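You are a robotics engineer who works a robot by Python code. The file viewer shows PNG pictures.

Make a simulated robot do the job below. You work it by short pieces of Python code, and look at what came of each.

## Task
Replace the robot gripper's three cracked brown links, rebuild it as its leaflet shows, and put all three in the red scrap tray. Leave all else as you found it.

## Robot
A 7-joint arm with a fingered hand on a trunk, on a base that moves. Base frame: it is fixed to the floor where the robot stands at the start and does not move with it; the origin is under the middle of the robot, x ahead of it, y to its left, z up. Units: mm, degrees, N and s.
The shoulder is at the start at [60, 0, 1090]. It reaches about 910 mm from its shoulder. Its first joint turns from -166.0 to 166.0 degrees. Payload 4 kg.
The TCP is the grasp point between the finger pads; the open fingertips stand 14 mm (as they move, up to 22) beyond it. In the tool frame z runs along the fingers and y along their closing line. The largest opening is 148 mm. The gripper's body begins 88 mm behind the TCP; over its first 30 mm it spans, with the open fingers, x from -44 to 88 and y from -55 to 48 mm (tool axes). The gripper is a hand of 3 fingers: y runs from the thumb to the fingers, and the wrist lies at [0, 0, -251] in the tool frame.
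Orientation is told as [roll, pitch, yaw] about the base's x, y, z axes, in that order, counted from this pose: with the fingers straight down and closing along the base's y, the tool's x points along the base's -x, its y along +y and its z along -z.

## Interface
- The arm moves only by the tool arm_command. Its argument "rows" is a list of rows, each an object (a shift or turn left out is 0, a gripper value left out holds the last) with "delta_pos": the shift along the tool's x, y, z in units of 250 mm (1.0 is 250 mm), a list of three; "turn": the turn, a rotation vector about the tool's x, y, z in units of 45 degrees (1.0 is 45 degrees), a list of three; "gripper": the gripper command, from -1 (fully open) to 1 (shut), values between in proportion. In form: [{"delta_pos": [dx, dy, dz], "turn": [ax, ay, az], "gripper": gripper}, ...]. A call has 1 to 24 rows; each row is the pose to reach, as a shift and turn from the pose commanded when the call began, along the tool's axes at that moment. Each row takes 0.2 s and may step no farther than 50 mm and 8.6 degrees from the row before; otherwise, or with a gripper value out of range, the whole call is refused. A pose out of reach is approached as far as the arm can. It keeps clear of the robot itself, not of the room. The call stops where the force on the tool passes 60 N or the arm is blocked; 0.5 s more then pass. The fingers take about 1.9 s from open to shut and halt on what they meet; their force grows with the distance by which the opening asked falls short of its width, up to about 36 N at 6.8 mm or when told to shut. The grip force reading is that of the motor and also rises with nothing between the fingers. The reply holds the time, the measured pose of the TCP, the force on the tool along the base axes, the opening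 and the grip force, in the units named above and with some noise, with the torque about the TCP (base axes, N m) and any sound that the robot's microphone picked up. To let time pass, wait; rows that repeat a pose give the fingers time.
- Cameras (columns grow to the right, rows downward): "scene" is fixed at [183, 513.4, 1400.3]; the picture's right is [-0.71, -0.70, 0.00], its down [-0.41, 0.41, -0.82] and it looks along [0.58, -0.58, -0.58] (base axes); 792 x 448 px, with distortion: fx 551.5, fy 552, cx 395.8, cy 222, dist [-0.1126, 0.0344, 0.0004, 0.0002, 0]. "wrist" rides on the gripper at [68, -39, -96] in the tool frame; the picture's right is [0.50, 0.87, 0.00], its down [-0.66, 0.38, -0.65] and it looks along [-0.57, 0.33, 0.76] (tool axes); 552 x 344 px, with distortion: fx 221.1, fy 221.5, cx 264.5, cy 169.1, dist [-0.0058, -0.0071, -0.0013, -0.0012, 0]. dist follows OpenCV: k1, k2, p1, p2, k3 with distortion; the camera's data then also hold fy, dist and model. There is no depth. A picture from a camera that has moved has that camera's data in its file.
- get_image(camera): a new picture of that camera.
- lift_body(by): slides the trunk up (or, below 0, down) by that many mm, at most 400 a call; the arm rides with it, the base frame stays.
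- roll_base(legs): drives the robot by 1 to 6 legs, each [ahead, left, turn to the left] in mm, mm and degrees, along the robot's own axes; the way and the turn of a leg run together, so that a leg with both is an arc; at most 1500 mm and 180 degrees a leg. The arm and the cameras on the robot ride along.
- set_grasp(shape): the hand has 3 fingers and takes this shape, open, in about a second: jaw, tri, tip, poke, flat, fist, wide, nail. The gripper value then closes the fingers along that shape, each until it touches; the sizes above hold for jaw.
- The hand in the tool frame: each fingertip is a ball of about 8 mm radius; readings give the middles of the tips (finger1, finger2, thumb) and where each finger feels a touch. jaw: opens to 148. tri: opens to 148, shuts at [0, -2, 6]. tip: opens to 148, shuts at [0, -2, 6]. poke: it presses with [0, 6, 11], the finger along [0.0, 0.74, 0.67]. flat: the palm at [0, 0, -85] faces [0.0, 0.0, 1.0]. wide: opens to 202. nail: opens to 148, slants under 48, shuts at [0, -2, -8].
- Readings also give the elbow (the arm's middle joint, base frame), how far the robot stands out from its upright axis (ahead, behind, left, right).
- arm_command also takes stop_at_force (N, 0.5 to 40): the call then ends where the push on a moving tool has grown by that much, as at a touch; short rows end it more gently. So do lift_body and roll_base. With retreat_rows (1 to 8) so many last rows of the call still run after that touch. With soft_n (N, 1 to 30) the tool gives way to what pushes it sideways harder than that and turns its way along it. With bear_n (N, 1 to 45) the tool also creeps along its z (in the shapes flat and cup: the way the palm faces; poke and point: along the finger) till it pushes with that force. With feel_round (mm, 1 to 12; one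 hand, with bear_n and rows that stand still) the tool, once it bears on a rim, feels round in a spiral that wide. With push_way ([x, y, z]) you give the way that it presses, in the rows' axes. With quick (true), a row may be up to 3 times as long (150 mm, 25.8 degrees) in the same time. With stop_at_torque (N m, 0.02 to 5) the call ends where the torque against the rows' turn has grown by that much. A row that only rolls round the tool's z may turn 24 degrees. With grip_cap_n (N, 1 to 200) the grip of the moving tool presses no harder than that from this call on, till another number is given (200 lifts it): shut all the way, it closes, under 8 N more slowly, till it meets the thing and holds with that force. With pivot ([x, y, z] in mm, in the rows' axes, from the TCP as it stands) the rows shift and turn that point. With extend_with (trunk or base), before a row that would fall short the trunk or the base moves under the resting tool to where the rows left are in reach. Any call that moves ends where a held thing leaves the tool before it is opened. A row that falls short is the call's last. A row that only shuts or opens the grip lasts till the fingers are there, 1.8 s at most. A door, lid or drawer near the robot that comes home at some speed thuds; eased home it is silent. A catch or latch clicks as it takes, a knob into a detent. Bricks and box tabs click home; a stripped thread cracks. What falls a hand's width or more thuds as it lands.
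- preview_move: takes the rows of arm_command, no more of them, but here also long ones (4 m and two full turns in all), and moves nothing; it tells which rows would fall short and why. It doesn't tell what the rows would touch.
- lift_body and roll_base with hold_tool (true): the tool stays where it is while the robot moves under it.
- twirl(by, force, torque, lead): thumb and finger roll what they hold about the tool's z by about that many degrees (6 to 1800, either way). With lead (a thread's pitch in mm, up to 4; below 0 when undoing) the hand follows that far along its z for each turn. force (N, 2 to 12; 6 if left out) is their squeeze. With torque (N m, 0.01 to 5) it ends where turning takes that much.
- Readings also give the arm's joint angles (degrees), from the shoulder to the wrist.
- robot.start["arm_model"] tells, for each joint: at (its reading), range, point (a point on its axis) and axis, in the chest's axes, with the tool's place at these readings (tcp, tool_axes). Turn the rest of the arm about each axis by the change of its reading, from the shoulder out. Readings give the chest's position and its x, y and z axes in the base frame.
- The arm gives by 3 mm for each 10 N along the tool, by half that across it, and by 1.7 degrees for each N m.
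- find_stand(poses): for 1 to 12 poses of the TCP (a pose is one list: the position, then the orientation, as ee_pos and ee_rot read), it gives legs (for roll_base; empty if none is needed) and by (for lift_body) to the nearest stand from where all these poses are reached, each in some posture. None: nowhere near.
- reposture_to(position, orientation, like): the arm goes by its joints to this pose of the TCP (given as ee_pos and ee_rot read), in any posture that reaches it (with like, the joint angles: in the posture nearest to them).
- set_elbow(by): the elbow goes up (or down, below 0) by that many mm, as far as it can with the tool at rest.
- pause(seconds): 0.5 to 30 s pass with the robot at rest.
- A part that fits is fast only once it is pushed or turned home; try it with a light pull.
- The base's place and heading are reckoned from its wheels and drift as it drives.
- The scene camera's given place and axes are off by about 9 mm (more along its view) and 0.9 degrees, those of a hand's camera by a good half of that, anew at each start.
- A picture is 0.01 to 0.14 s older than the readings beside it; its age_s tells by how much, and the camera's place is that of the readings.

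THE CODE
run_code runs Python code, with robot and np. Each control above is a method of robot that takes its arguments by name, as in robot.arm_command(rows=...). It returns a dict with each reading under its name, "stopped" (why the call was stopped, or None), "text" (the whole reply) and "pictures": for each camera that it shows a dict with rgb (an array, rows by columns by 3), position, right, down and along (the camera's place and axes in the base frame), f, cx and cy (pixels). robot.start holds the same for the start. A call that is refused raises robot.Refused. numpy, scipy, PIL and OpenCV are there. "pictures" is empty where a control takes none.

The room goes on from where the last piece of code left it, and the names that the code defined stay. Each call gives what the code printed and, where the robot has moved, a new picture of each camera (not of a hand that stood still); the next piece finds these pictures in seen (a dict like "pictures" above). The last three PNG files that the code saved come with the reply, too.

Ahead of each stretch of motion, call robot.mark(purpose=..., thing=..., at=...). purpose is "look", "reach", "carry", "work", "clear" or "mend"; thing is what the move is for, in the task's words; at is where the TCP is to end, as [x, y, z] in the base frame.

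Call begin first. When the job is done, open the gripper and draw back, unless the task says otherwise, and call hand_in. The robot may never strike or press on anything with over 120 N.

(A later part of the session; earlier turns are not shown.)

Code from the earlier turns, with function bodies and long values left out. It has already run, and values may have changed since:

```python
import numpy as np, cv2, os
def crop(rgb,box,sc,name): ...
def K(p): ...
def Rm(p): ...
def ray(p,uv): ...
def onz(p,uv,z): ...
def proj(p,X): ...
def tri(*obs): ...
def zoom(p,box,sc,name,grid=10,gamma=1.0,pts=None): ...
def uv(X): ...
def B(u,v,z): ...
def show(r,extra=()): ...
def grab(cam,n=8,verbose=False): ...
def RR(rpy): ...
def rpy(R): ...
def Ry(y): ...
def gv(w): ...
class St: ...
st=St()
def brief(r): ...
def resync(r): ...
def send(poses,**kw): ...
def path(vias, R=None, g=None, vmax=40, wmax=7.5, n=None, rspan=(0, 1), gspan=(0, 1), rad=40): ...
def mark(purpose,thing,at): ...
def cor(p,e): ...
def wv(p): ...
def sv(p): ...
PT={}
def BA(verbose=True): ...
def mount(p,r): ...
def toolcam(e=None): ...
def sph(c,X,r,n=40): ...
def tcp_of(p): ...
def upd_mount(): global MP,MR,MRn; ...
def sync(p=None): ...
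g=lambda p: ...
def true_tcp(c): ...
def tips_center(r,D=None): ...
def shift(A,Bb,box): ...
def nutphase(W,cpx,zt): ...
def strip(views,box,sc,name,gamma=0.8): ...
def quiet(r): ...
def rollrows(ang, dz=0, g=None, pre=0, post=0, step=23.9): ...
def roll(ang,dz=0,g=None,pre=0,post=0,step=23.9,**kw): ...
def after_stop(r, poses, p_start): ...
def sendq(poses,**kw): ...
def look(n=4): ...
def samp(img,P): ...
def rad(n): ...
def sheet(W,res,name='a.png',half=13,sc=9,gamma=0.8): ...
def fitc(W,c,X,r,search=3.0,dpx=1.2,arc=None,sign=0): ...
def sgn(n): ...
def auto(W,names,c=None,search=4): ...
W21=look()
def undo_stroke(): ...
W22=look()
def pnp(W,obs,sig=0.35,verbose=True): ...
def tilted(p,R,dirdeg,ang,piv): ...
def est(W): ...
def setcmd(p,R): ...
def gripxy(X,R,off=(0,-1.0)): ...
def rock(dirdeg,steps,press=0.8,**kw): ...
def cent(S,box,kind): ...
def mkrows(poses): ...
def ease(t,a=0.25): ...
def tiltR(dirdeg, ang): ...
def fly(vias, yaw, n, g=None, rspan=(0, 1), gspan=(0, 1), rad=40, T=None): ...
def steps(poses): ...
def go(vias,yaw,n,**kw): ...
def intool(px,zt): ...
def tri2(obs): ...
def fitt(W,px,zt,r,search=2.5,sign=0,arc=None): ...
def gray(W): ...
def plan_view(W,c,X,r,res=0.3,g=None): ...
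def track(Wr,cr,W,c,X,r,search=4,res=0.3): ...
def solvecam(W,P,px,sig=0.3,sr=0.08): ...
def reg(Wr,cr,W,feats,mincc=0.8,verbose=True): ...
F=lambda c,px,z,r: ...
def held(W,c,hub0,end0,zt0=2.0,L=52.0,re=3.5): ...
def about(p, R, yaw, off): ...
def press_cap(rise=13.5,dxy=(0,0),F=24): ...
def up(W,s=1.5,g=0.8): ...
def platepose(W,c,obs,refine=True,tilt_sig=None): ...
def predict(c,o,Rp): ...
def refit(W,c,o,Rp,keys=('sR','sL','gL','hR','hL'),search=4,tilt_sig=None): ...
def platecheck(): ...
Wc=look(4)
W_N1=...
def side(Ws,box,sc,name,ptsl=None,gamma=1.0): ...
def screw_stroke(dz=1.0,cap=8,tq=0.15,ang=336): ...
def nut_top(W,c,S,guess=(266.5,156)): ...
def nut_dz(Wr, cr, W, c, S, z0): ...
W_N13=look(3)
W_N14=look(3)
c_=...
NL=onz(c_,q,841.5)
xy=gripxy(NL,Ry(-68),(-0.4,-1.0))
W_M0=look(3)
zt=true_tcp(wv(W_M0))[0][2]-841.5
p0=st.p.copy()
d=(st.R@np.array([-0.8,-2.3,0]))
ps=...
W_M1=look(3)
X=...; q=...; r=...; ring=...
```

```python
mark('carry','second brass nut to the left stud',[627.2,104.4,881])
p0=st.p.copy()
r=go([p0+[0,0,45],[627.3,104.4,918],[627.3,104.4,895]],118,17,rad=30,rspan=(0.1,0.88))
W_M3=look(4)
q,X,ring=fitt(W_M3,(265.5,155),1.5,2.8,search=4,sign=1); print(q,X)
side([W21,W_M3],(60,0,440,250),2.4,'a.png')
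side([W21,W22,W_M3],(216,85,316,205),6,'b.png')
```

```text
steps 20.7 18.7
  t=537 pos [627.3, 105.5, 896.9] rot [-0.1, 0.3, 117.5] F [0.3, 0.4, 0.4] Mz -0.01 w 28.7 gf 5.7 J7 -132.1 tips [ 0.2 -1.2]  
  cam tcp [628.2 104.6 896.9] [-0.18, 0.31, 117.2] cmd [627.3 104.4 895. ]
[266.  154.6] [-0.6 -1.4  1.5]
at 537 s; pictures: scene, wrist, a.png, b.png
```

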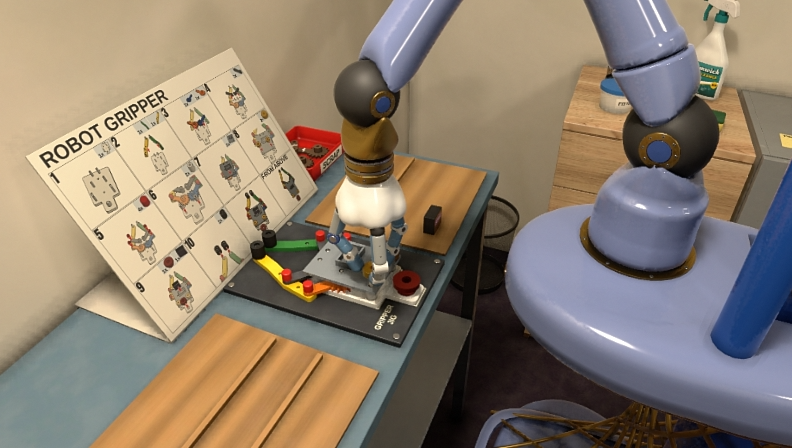

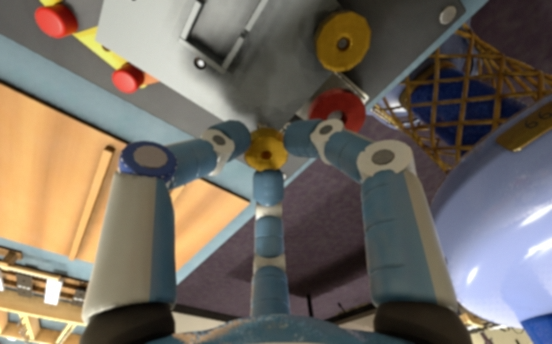

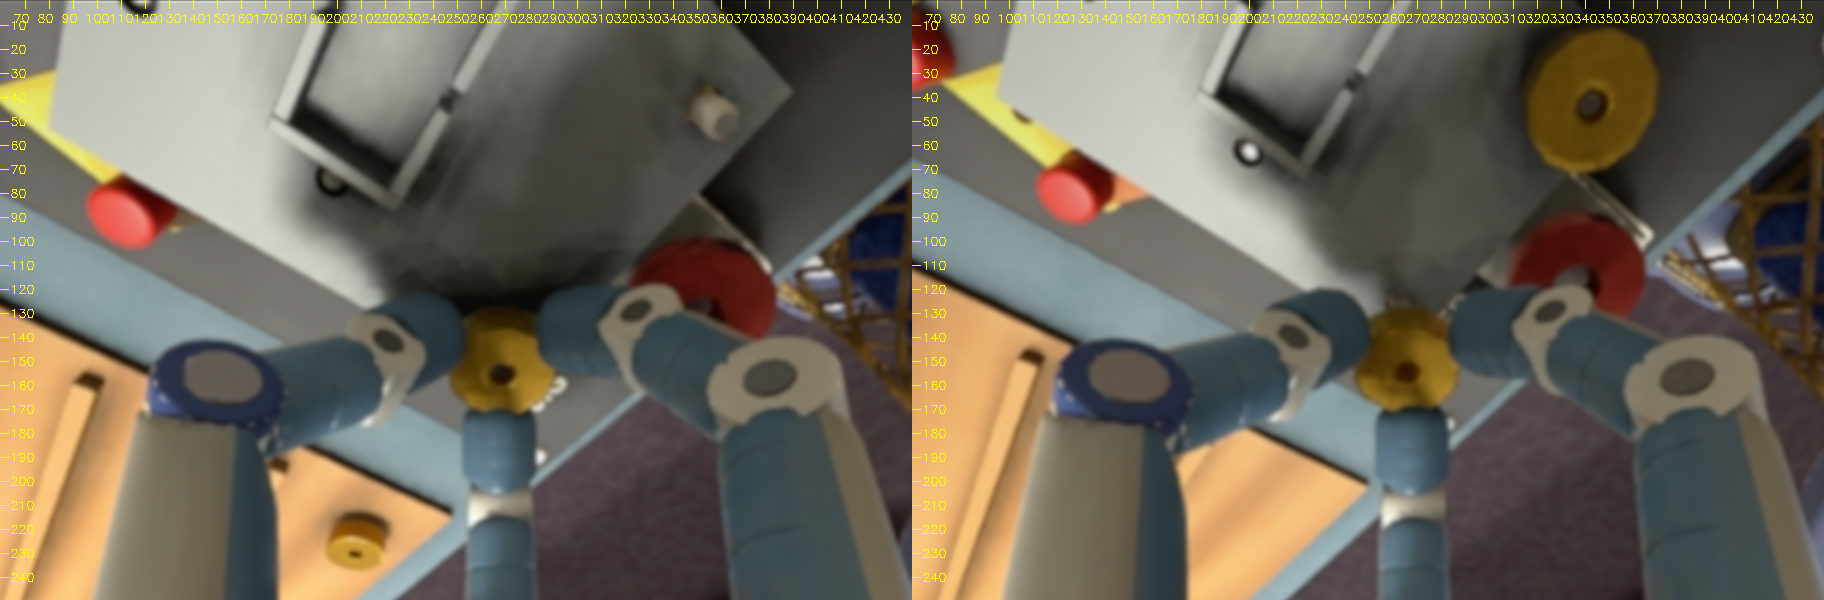

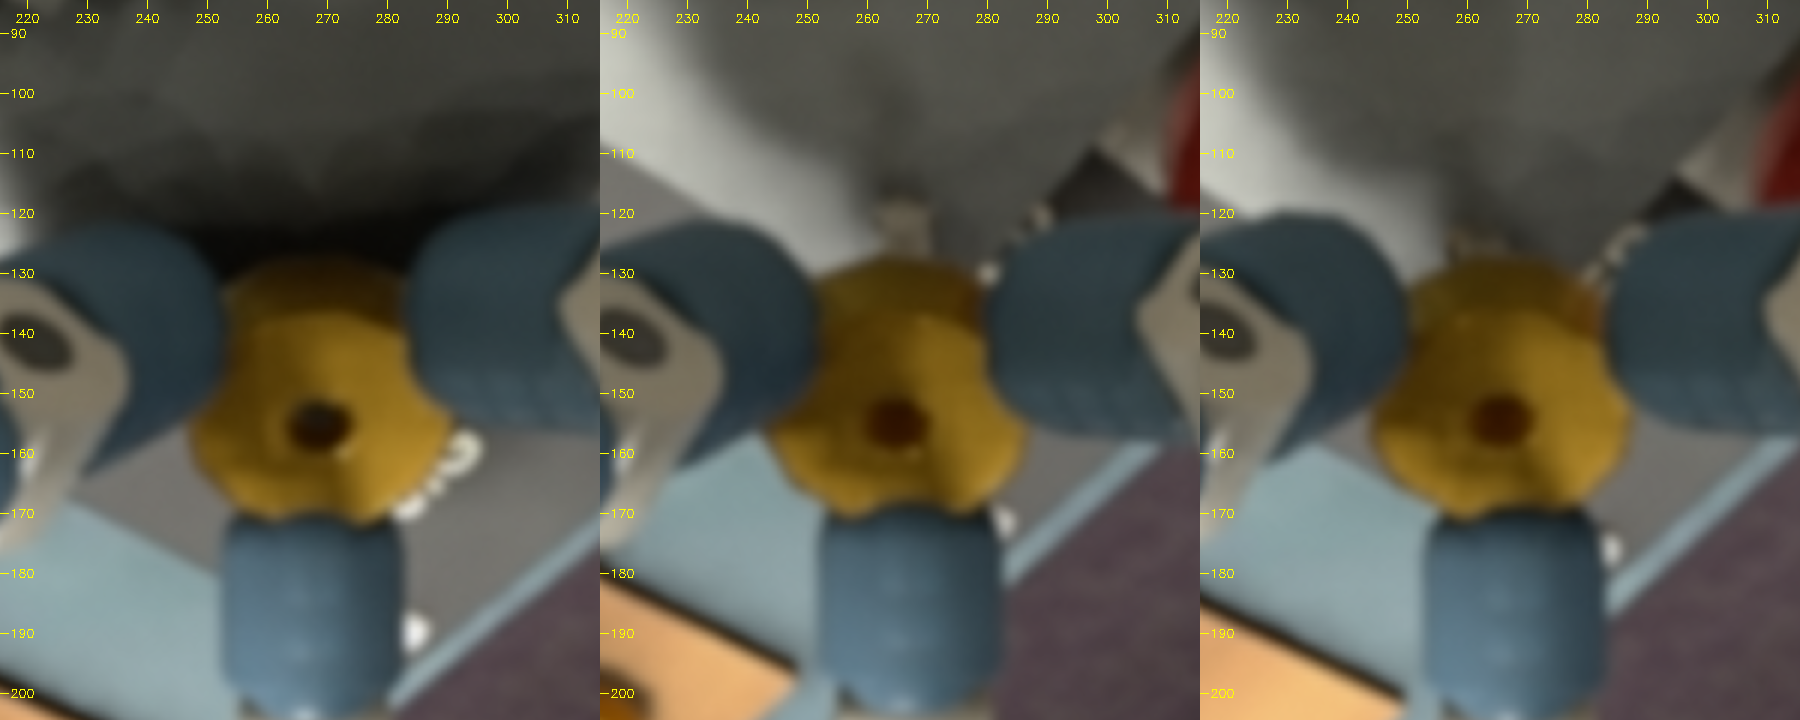

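```python
c21=wv(W21); t21,R21=true_tcp(c21)
fe21={'col1':F(c21,(175,50),869.6,5),'col2':F(c21,(223,83),869.6,5),'notch':F(c21,(246,42),867,5),'plFL':F(c21,(82,53),861.4,5),'knob':F(c21,(372,108),857,8),'brd':F(c21,(246,213),827,10),
      'rail':F(c21,(97,158),830,8),'capL':F(c21,(112,90),857,10),'hGL':F(c21,(198,75),861,4)}
print(proj(c21,PT['scr_nr']),proj(c21,PT['scr_nl']))
fe21['scr']=(np.array(PT['scr_nr']),8)
cM3=reg(W21,c21,W_M3,fe21,mincc=0.7); c22=reg(W21,c21,W22,fe21,mincc=0.7)
for zt in (0.5,1.5):
    S=t21+R21@fitt(W21,(269,155.5),zt,2.8,search=3,sign=1)[1]; print('stud',zt,S, [proj(cc,[S[0],S[1],861.4])[0].round(1) for cc in (cM3,c22)])
    t,Rr=true_tcp(cM3); N=t+Rr@fitt(W_M3,(266,154.6),zt,2.8,search=3,sign=1)[1]; print('nut',N)
print(onz(c22,(266,120.8),861.4),onz(cM3,(261.6,125.2),861.4))
```

```text
[[473.6  22.9]] [[282.2 189.3]]
  reg [('col1', 1.0, [0.0, 2.8]), ('col2', 0.87, [0.5, 1.5]), ('notch', 0.96, [-0.7, 0.0]), ('plFL', 0.89, [-0.2, -3.7]), ('knob', 0.76, [0.9, -3.4]), ('brd', 0.84, [1.0, 0.6]), ('rail', 0.98, [-0.5, -0.1]), ('capL', 0.91, [0.3, 0.0]), ('scr', 0.96, [-0.9, -0.2])] tcp [626.95, 103.99, 897.46]
  reg [('col1', 0.99, [0.2, 0.3]), ('col2', 0.78, [0.1, 0.7]), ('notch', 0.95, [0.2, 0.1]), ('plFL', 0.96, [-0.6, -4.7]), ('knob', 0.95, [-1.4, -1.9]), ('brd', 0.83, [0.6, 0.1]), ('rail', 0.98, [-0.1, -0.0]), ('capL', 0.96, [0.0, 0.0]), ('scr', 0.98, [-0.0, -0.2])] tcp [627.46, 105.07, 903.31]
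stud 0.5 [628.1 105.5 877.1] [array([265.2, 125.3]), array([266.7, 120.7])]
nut [628.5 104.8 897. ]
stud 1.5 [627.4 105.9 876.1] [array([265.2, 126.2]), array([266.7, 121.6])]
nut [627.9 105.2 896. ]
[628.3 106.  861.4] [629.5 107.6 861.4]
at 537 s; pictures: none, as the robot has not moved
```

```python
c22=wv(W22)
zoom(W22['rgb'],(0,0,552,344),3,'a.png',gamma=0.7,grid=20)
zoom(W_M3['rgb'],(0,0,552,344),3,'b.png',gamma=0.7,grid=20)
side([W22,W_M3],(240,100,300,145),14,'c.png',gamma=0.6)
```

```text
at 537 s; pictures: a.png, b.png, c.png
```

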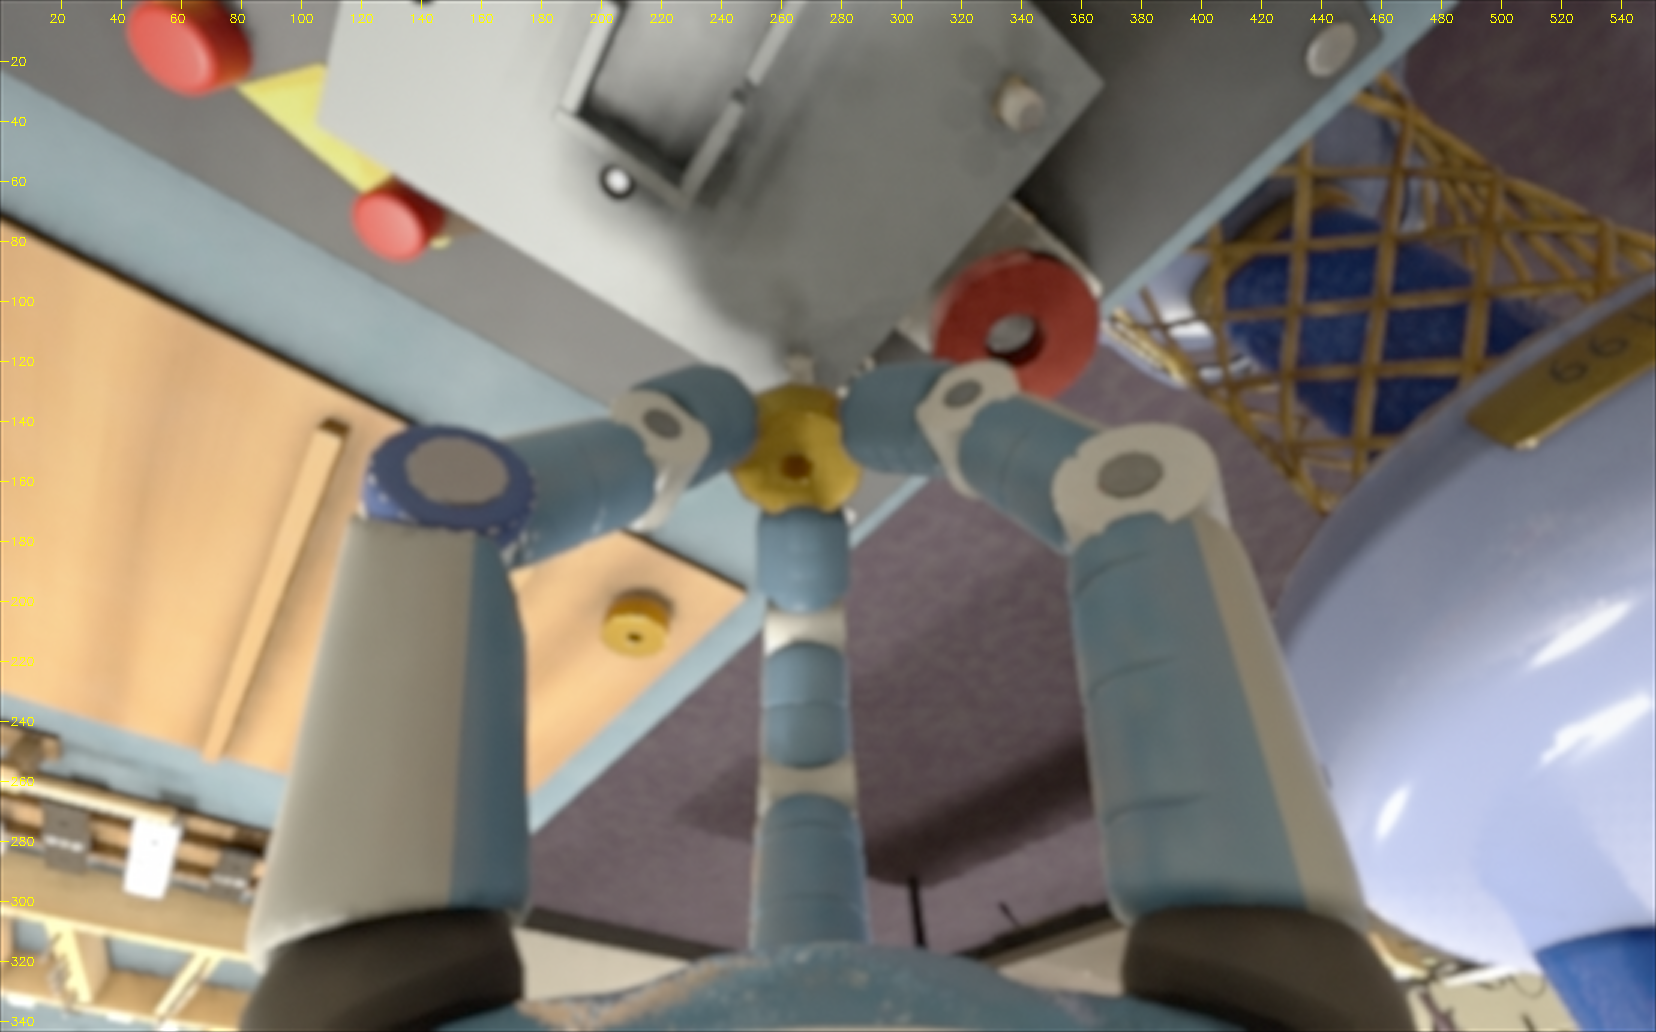

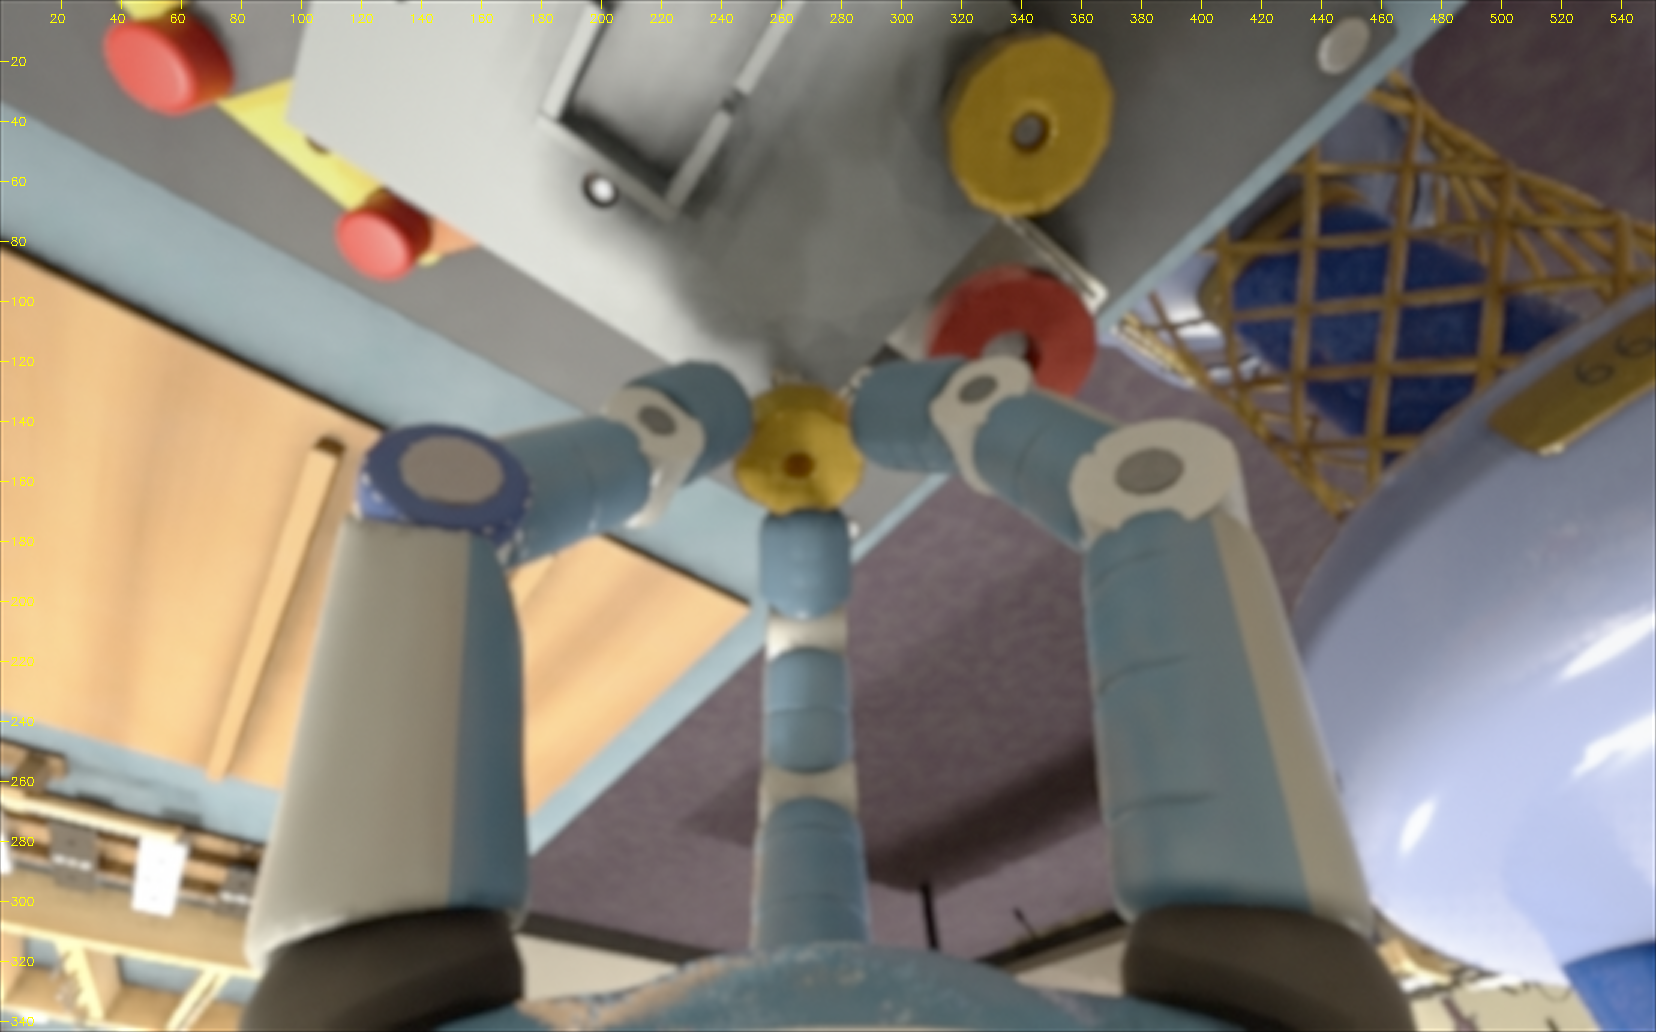

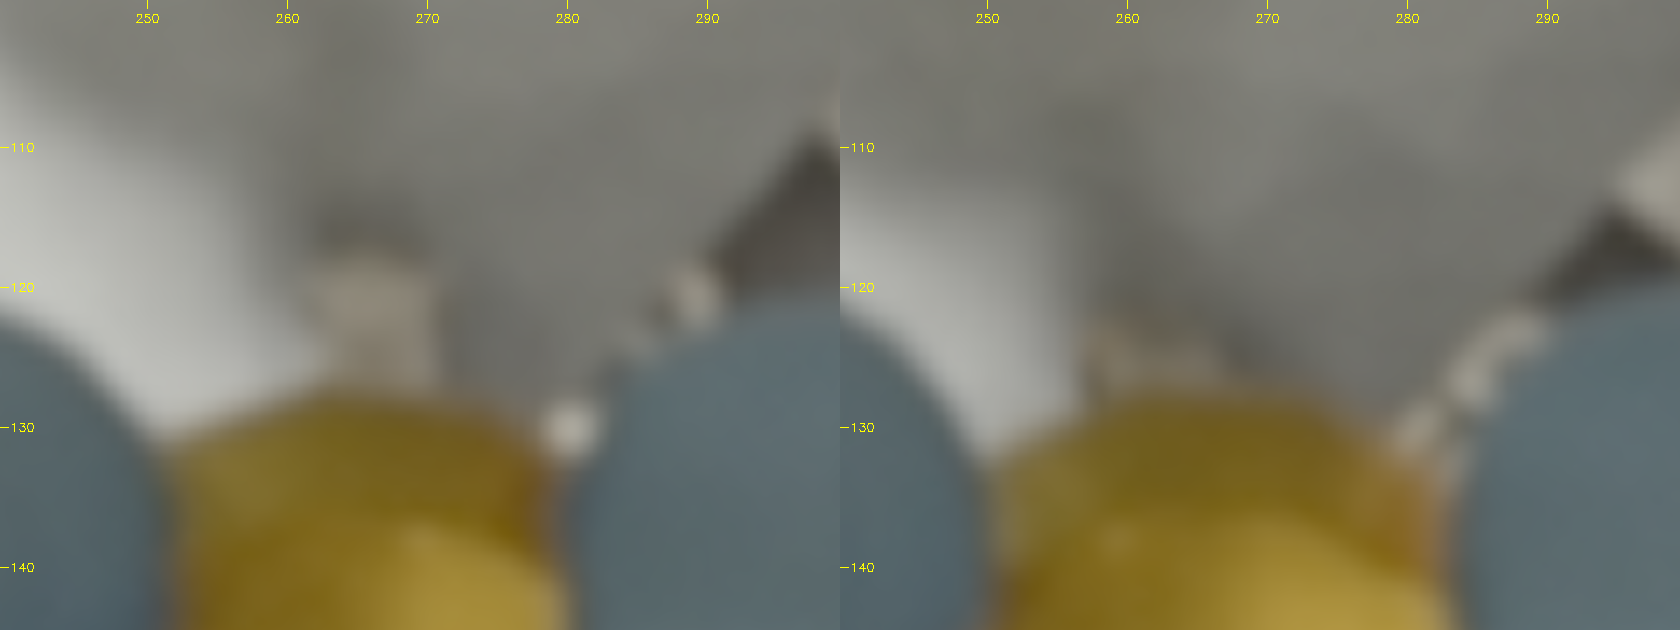

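```python
feB={'scr':F(c22,(443,17),832,8),'rail':F(c22,(110,143),830,8),'brd':F(c22,(243,197),827,8),'rail2':F(c22,(71,249),830,14),'jigc':F(c22,(458,12),831,6),'scr2':F(c22,(283,171),832,3)}
cM3b=reg(W22,c22,W_M3,feB,mincc=0.7); print(true_tcp(c22)[0])
for k,(px,z,rr) in {'col1':((188,38),869.6,5),'col2':((228,66),869.6,5),'notch':((247,31),867,5),'hGL':((205.5,59.5),861,5),'capL1':((131,74),857,10),'capL2':((62,15),857,10),'knob':((338,100),859,14),'baseC':((362,94),838,5),'plate':((298,109),861,4)}.items():
    X=onz(c22,px,z); q,cc=track(W22,c22,W_M3,cM3b,X,rr,search=5); print(k,X.round(1),(onz(cM3b,q,z)-X).round(2),round(cc,2))
for W_,c_,px in ((W22,c22,(206,59.7)),(W_M3,cM3b,(200.5,63))):
    q,ring=fitc(W_,c_,onz(c_,px,860.5),2.2,2,sign=-1); print('pin',q,onz(c_,q,860.5))
print('studR',onz(c22,(341,36.5),873.3),onz(cM3b,(342.8,43.3),873.3),onz(cM3b,(343.2,43.7),875.5))
print('studL',onz(c22,(266,121.3),861.4),onz(cM3b,(262,125.7),861.4))
t,Rr=true_tcp(cM3b); print('nut',t+Rr@fitt(W_M3,(266,154.6),1.2,2.8,search=3,sign=1)[1])
side([W22,W_M3],(315,10,375,70),12,'a.png',gamma=0.7)
side([W22,W_M3],(180,30,240,80),12,'b.png',gamma=0.7)
```

```text
reg [('scr', 0.99, [0.0, -0.1]), ('rail', 0.99, [-0.2, 0.2]), ('brd', 1.0, [0.1, 0.3]), ('rail2', 0.99, [0.1, -0.0]), ('jigc', 0.99, [-0.1, 0.0]), ('scr2', 0.98, [0.1, -0.3])] tcp [627.72, 104.92, 897.96]
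[628.  105.3 904. ]
col1 [696.9 113.8 869.6] [ 1.1 -0.4  0. ] 1.0
col2 [674.2 104.3 869.6] [0.8 0.4 0. ] 0.97
notch [682.6  85.3 867. ] [0.  0.2 0. ] 0.98
hGL [682.9 116.  861. ] [1.2 0.1 0. ] 0.97
capL1 [701.4 164.3 857. ] [0.4 0.  0. ] 0.94
capL2 [743.  169.7 857. ] [-0.8 -0.1  0. ] 0.74
knob [614.6  56.1 859. ] [1.9 1.1 0. ] 0.35
baseC [597.5  37.1 838. ] [1.1 1.3 0. ] 0.81
plate [624.2  82.5 861. ] [0.6 2.2 0. ] 0.98
pin [205.5  60. ] [682.7 116.3 860.5]
pin [200.2  62.9] [683.9 116.5 860.5]
studR [655.4  43.9 873.3] [652.7  44.1 873.3] [653.1  44.3 875.5]
studL [628.1 106.6 861.4] [629.6 108.5 861.4]
nut [628.9 106.  896.8]
at 537 s; pictures: a.png, b.png
```

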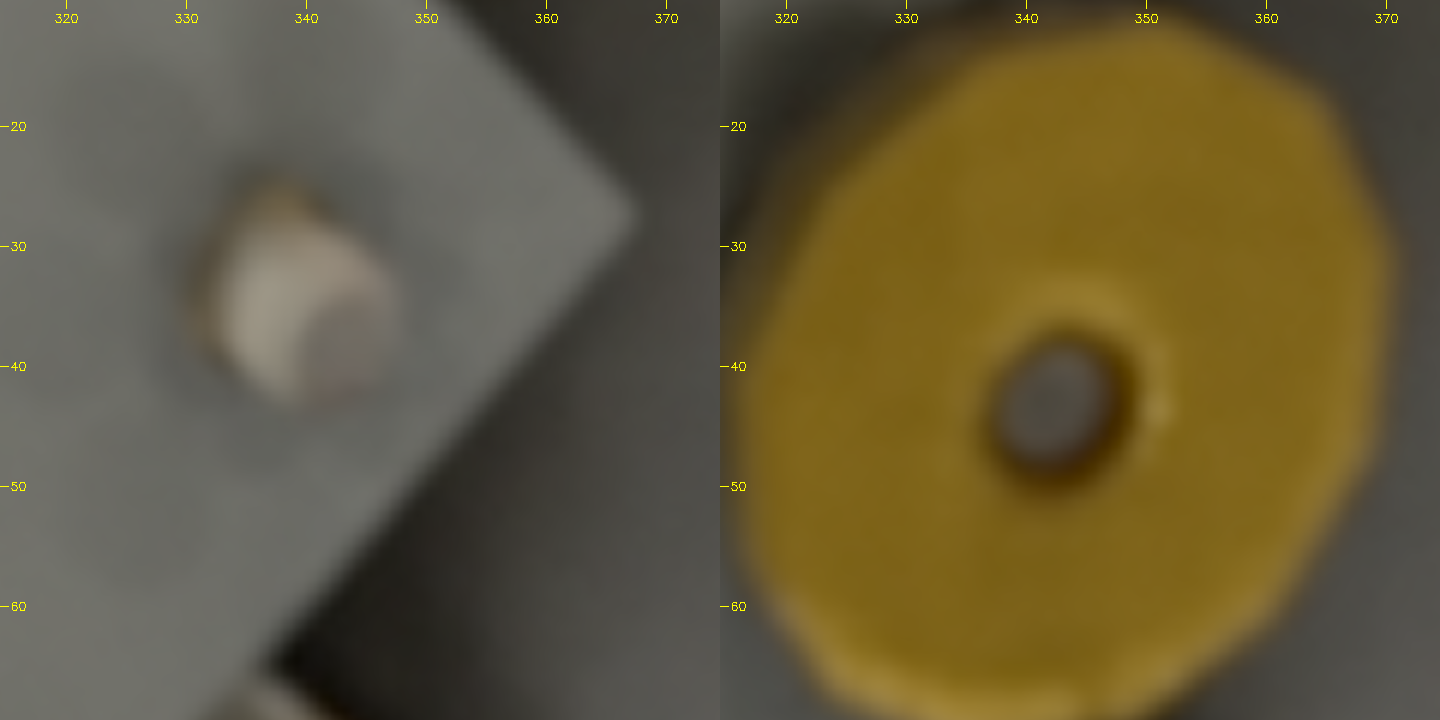

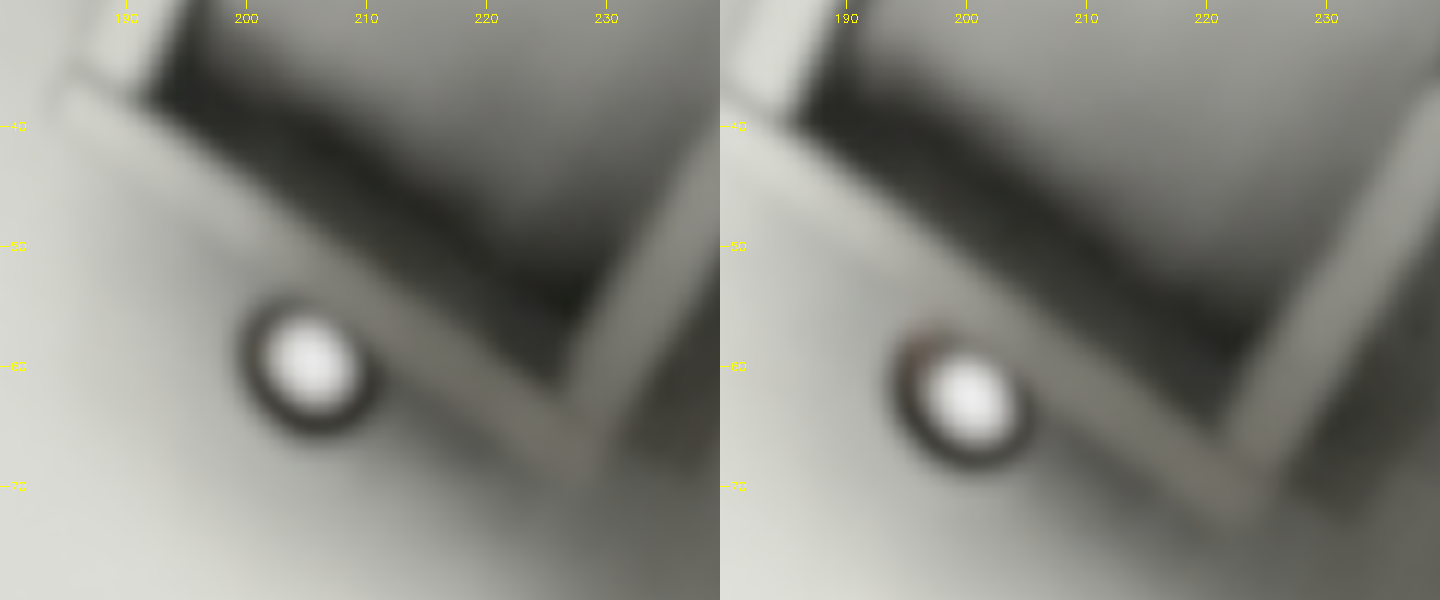

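```python
STUD_L=np.array([629.1,108.2])
d=np.array([0.2,2.2]); p0=st.p.copy()
r=sendq([(p0+[*(d*f),-z],st.R,None) for f,z in ((0.7,1.5),(1,4),(1,6.0))])
W_M4=look(4)
feM={'scr':F(cM3b,(447,15),832,8),'rail':F(cM3b,(108,149),830,8),'brd':F(cM3b,(245,202),827,8),'rail2':F(cM3b,(71,255),830,14),'hGL':F(cM3b,(200.2,62.9),861,5),'col1':F(cM3b,(183,39),869.6,5),'col2':F(cM3b,(223,70),869.6,5),
     'nutR':F(cM3b,(343,43.5),875.5,12),'capL1':F(cM3b,(126,80),857,10),'baseC':F(cM3b,(364,97),838,5)}
def nutpos(W):
    c=reg(W_M3,cM3b,W,feM,mincc=0.75); t,Rr=true_tcp(c); q,X,ring=fitt(W,(266,154.6),1.2,2.8,search=3,sign=1); N=t+Rr@X; print(q,X,'nut',N,'to go',STUD_L-N[:2]); return c,N
cM4,N=nutpos(W_M4)
side([W_M3,W_M4],(226,100,306,180),9,'a.png',gamma=0.7)
```

```text
t=538 pos [628.7, 106.3, 889.5] rot [-0.1, 0.3, 117.4] F [0.4, 0.3, -0.1] Mz 0.02 w 28.7 gf 6.1 J7 -131.0 tips [ 0.2 -1.2]  
  cam tcp [628.3 107.6 890.4] [-0.18, 0.28, 117.21] cmd [627.5 106.6 889. ]
  reg [('scr', 0.99, [-0.0, -0.1]), ('rail', 1.0, [0.1, -0.1]), ('brd', 1.0, [-0.1, -0.2]), ('rail2', 0.98, [0.0, 0.5]), ('hGL', 0.88, [0.1, -0.4]), ('col1', 1.0, [0.0, 0.0]), ('col2', 0.93, [-0.0, 0.2]), ('nutR', 0.96, [-0.0, 0.0]), ('capL1', 1.0, [-0.0, 0.1]), ('baseC', 0.98, [0.1, 0.1])] tcp [628.2, 106.85, 891.24]
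[266.1 154.7] [-0.4 -1.4  1.2] nut [629.3 107.8 890. ] to go [-0.2  0.4]
at 538 s; pictures: scene, wrist, a.png
```

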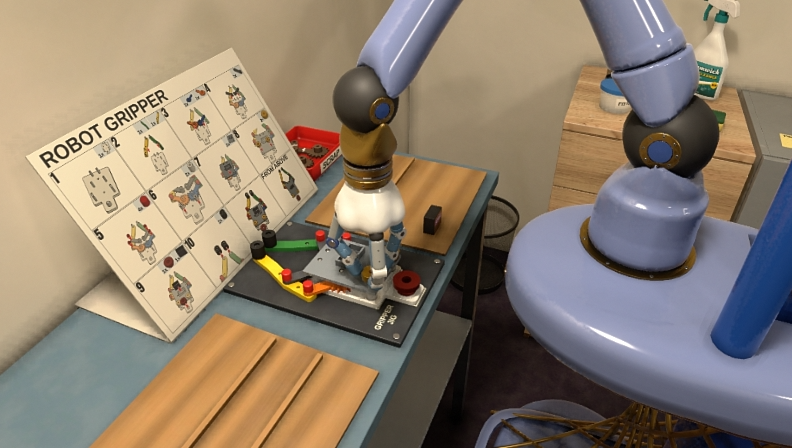

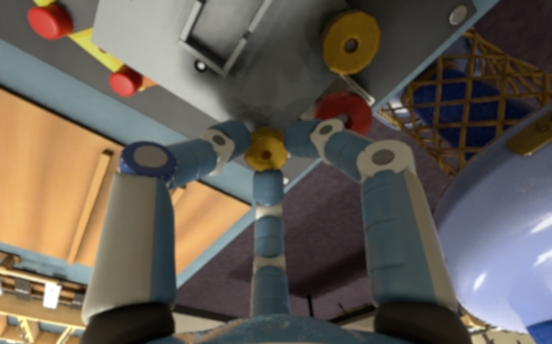

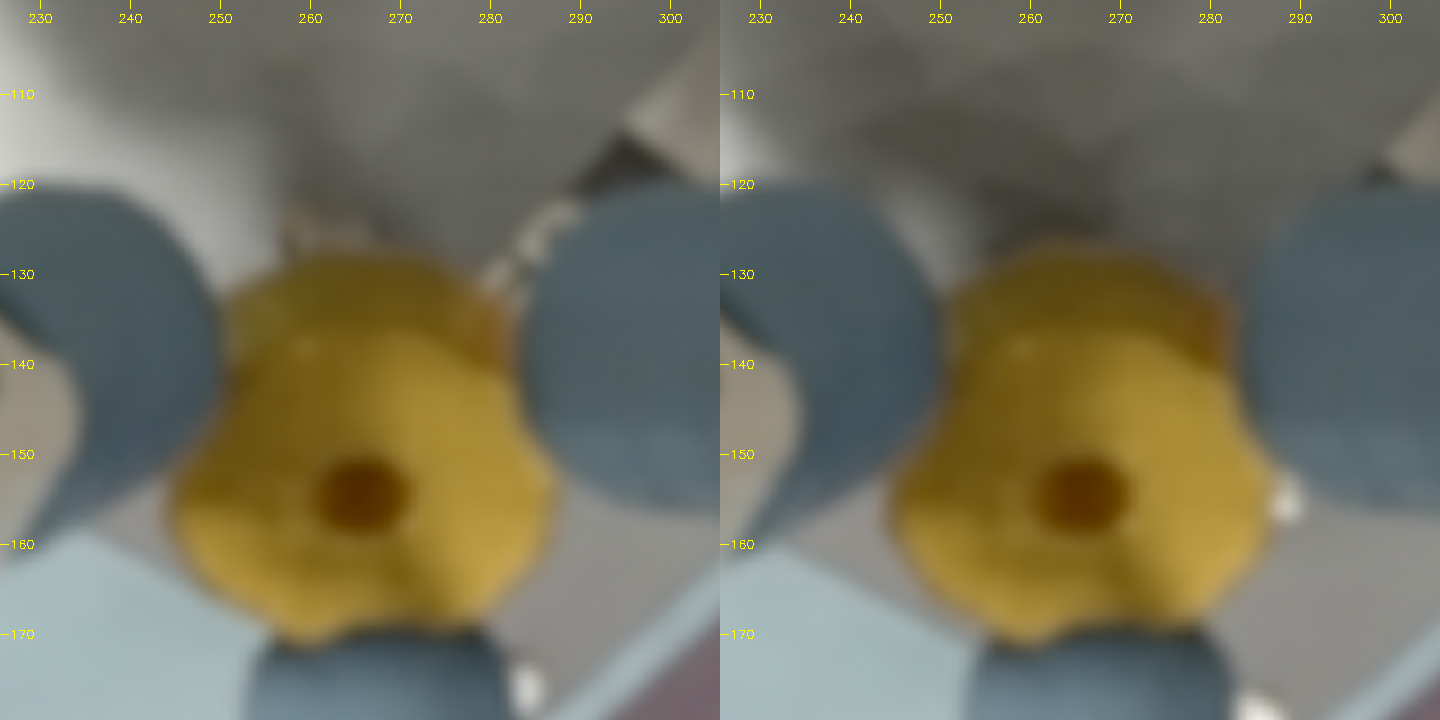

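```python
d=np.array([-0.2,0.4]); p0=st.p.copy()
ps=[(p0+[*d,-z],st.R,None) for z in (1,2.2,3.5,5,6.5,8,9.5,11,12.3,13.3)]
r=sendq(ps,stop_at_force=2.5)
W_M5=look(4)
cM5,N=nutpos(W_M5)
side([W_M4,W_M5],(226,100,306,180),9,'a.png',gamma=0.7)
```

```text
t=540 pos [628.1, 105.7, 883.0] rot [-0.1, 0.3, 117.5] F [-0.2, -1.2, 1.1] Mz 0.04 w 28.6 gf 6.4 J7 -130.0 tips [ 0.5 -1.3]  stopped in row 8: the force on the tool changed by as much as was asked; the commanded pose now lies on the ro
  cam tcp [628.4 106.3 882.7] [-0.21, 0.26, 117.25] cmd [627.3 107.  883. ]
  reg [('scr', 0.98, [0.1, 0.0]), ('rail', 0.99, [0.2, 0.0]), ('brd', 0.99, [0.2, -0.1]), ('rail2', 0.99, [0.0, 0.4]), ('col1', 1.0, [-0.1, -0.8]), ('col2', 0.87, [-0.1, -0.4]), ('nutR', 0.91, [-0.5, 0.4]), ('capL1', 0.98, [0.1, 0.1]), ('baseC', 0.94, [0.2, 0.4])] tcp [628.28, 106.14, 882.73]
[265.5 154.6] [-0.5 -1.8  1.2] nut [629.6 107.4 881.5] to go [-0.5  0.8]
at 540 s; pictures: scene, wrist, a.png
```

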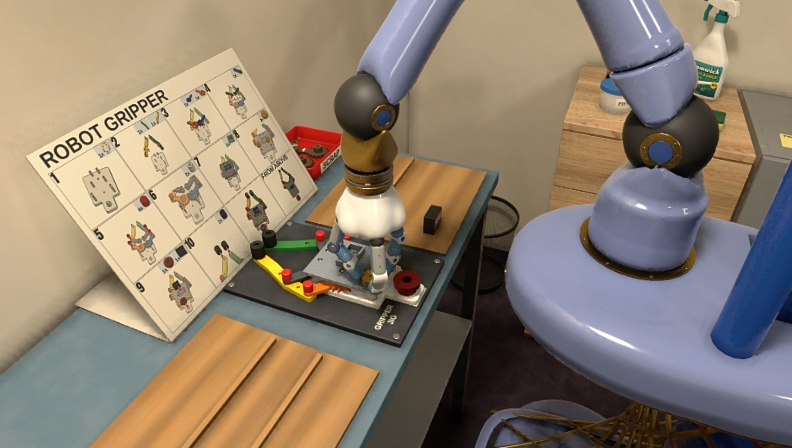

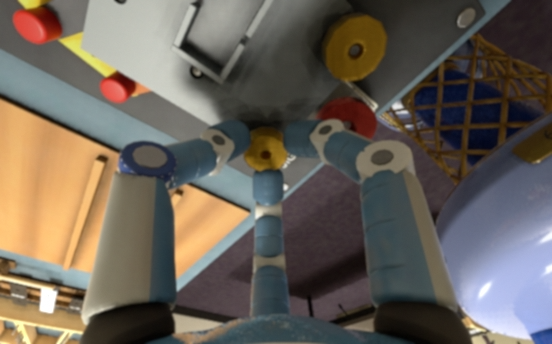

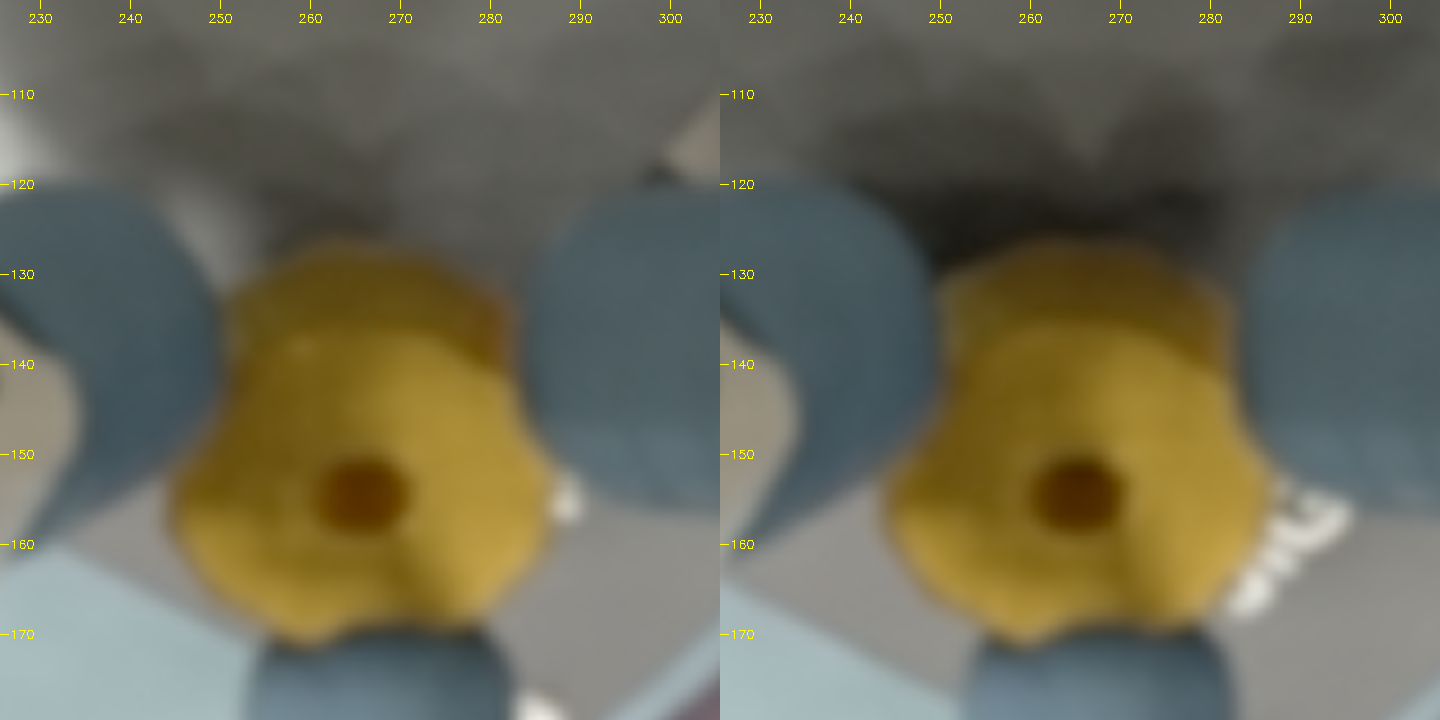

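```python
mark('work','screw down the second brass nut',[628.5,106.5,877])
r=roll(336,dz=0.9,bear_n=2,stop_at_torque=0.15,grip_cap_n=8)
if not r['stopped']:
    resync(r)
    r=roll(-336,dz=1.5,g=gv(35),pre=1)
    W_M6=look(4)
    cM6=reg(W_M3,cM3b,W_M6,feM,mincc=0.75)
    q,X,ring=fitt(W_M6,(266.5,156),0.5,13.3,search=5); t,Rr=true_tcp(cM6); print(q,X,t+Rr@X)
    side([W_M5,W_M6],(226,100,306,180),9,'a.png',gamma=0.7)
```

```text
t=544 pos [626.2, 105.9, 880.6] rot [-0.4, 0.1, 141.3] F [-0.9, -2.5, 2.5] Mz 0.06 w 28.4 gf 8.1 J7 150.2 tips [ 0.1 -1.1]  
  t=548 pos [628.2, 107.0, 878.3] rot [-0.4, 0.0, 117.7] F [-1.0, -0.6, 0.1] Mz 0.04 w 35.5 gf 0.0 J7 -128.5 tips [ 0.4 -0.6]  
  cam tcp [628.1 106.3 878.5] [-0.36, 0.03, 117.76] cmd [626.3 106.4 878.3]
  reg [('scr', 0.97, [0.2, 0.2]), ('rail', 0.98, [0.2, -0.2]), ('brd', 0.99, [0.1, -0.2]), ('rail2', 0.98, [-0.1, 0.6]), ('col1', 0.99, [-0.2, -1.8]), ('col2', 0.84, [-0.2, -0.8]), ('nutR', 0.87, [-0.2, 0.6]), ('capL1', 0.97, [0.4, 0.1]), ('baseC', 0.9, [0.2, 0.8])] tcp [628.99, 106.82, 878.92]
[267.1 158.4] [-2.   0.2  0.5] [627.8 108.5 878.4]
at 548 s; pictures: scene, wrist, a.png
```

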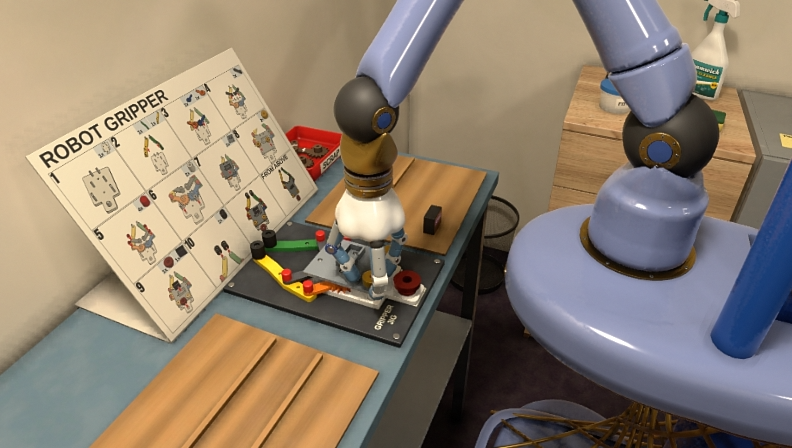

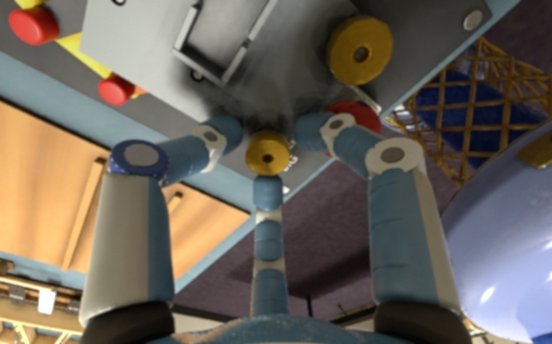

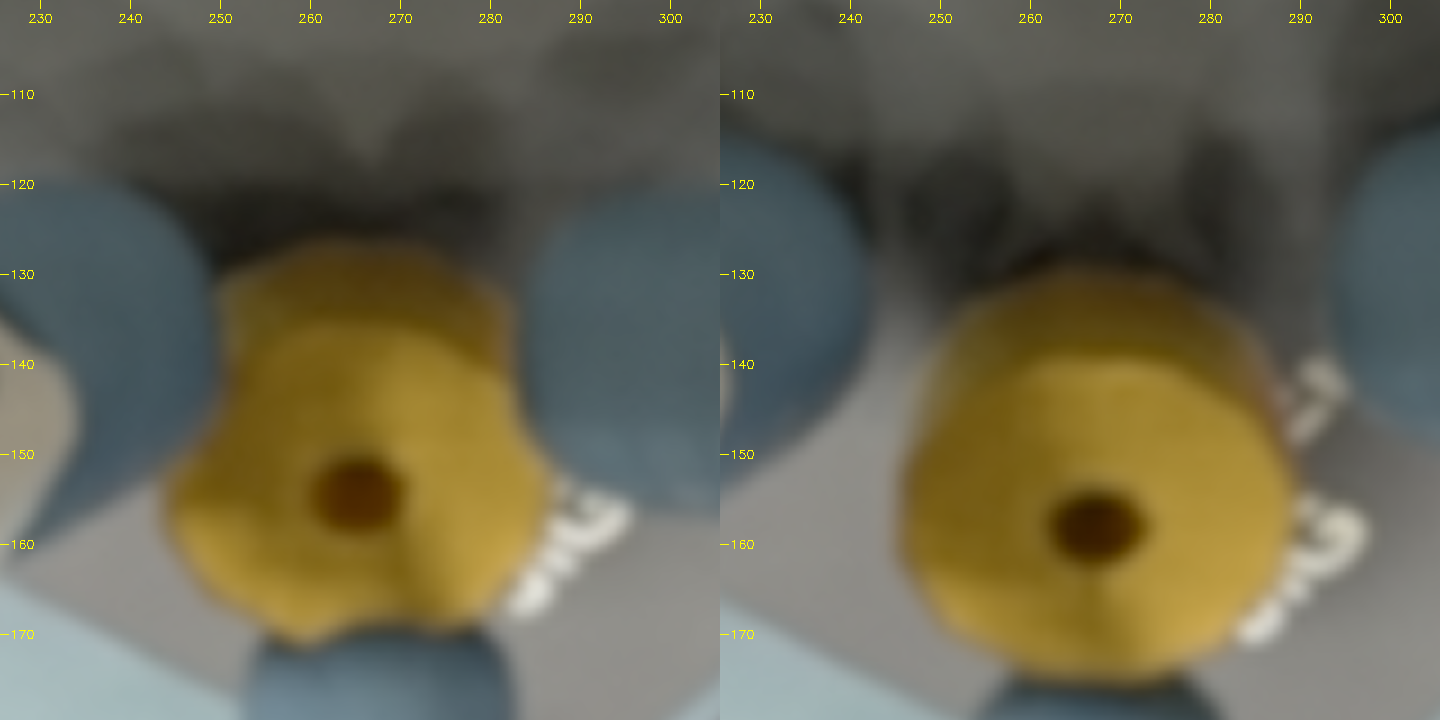

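```python
def nut_z(W):
    c=reg(W_M3,cM3b,W,feM,mincc=0.75,verbose=False); q,X,ring=fitt(W,(266.5,156),0.5,13.3,search=5)
    zs=np.arange(868,890,0.05); e=[np.linalg.norm(onz(c,q,z)[:2]-np.array([628.8,107.8])) for z in zs]; i=int(np.argmin(e))
    print('  tcp',true_tcp(c)[0].round(1),'nut top',round(float(zs[i]),2),round(float(e[i]),2),q)
nut_z(W_M6)
WM=[W_M6]
for k in range(2):
    r=screw_stroke(dz=0.8,cap=9)
    if r['stopped']: break
    r=roll(-336,dz=-0.2,g=gv(35),pre=1)
    WM.append(look(3)); nut_z(WM[-1])
side(WM,(236,120,300,184),9,'a.png',gamma=0.7)
```

```text
tcp [629.  106.8 878.9] nut top 879.5 0.2 [267.1 158.4]
  t=549 pos [628.1, 107.0, 878.1] rot [-0.4, -0.1, 117.4] F [-0.02, 0.06, 0.11] Mz 0.0 w 27.6 gf 9.5 J7 -128.2 tips [ 0.1 -0.6]  
  t=553 pos [627.1, 106.7, 877.2] rot [-0.2, -0.1, 141.0] F [0.6, 0.5, -0.2] Mz 0.02 w 27.7 gf 8.9 J7 150.2 tips [ 0.1 -0.1]  
  t=558 pos [628.4, 106.2, 877.2] rot [-0.3, 0.1, 117.8] F [0.3, -0.4, -0.3] Mz 0.0 w 34.8 gf 0.1 J7 -128.0 tips [0.4 0.4]  
  cam tcp [629.3 105.7 877.3] [-0.28, 0.14, 117.81] cmd [626.3 106.4 877.7]
  tcp [629.1 106.6 877.5] nut top 878.55 0.14 [267.  159.1]
  t=559 pos [628.2, 106.0, 877.0] rot [-0.2, 0.0, 117.5] F [-0.4, -0.03, 0.09] Mz 0.0 w 28.8 gf 9.1 J7 -127.8 tips [-0.2 -0.5]  
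  t=562 pos [628.4, 106.3, 876.8] rot [-0.2, -0.1, 141.1] F [0.1, -0.9, -0.7] Mz 0.04 w 28.3 gf 8.5 J7 150.2 tips [-0.2 -0.5]  
  t=567 pos [628.0, 105.7, 877.6] rot [-0.3, 0.0, 117.5] F [0.0, 0.1, 0.0] Mz -0.01 w 35.0 gf 0.0 J7 -128.4 tips [0.4 0.2]  
  cam tcp [628.6 106.5 876.5] [-0.26, 0.19, 117.44] cmd [626.3 106.4 877.1]
  tcp [628.5 106.  877.7] nut top 877.45 0.7 [264.6 157.6]
at 567 s; pictures: scene, wrist, a.png
```

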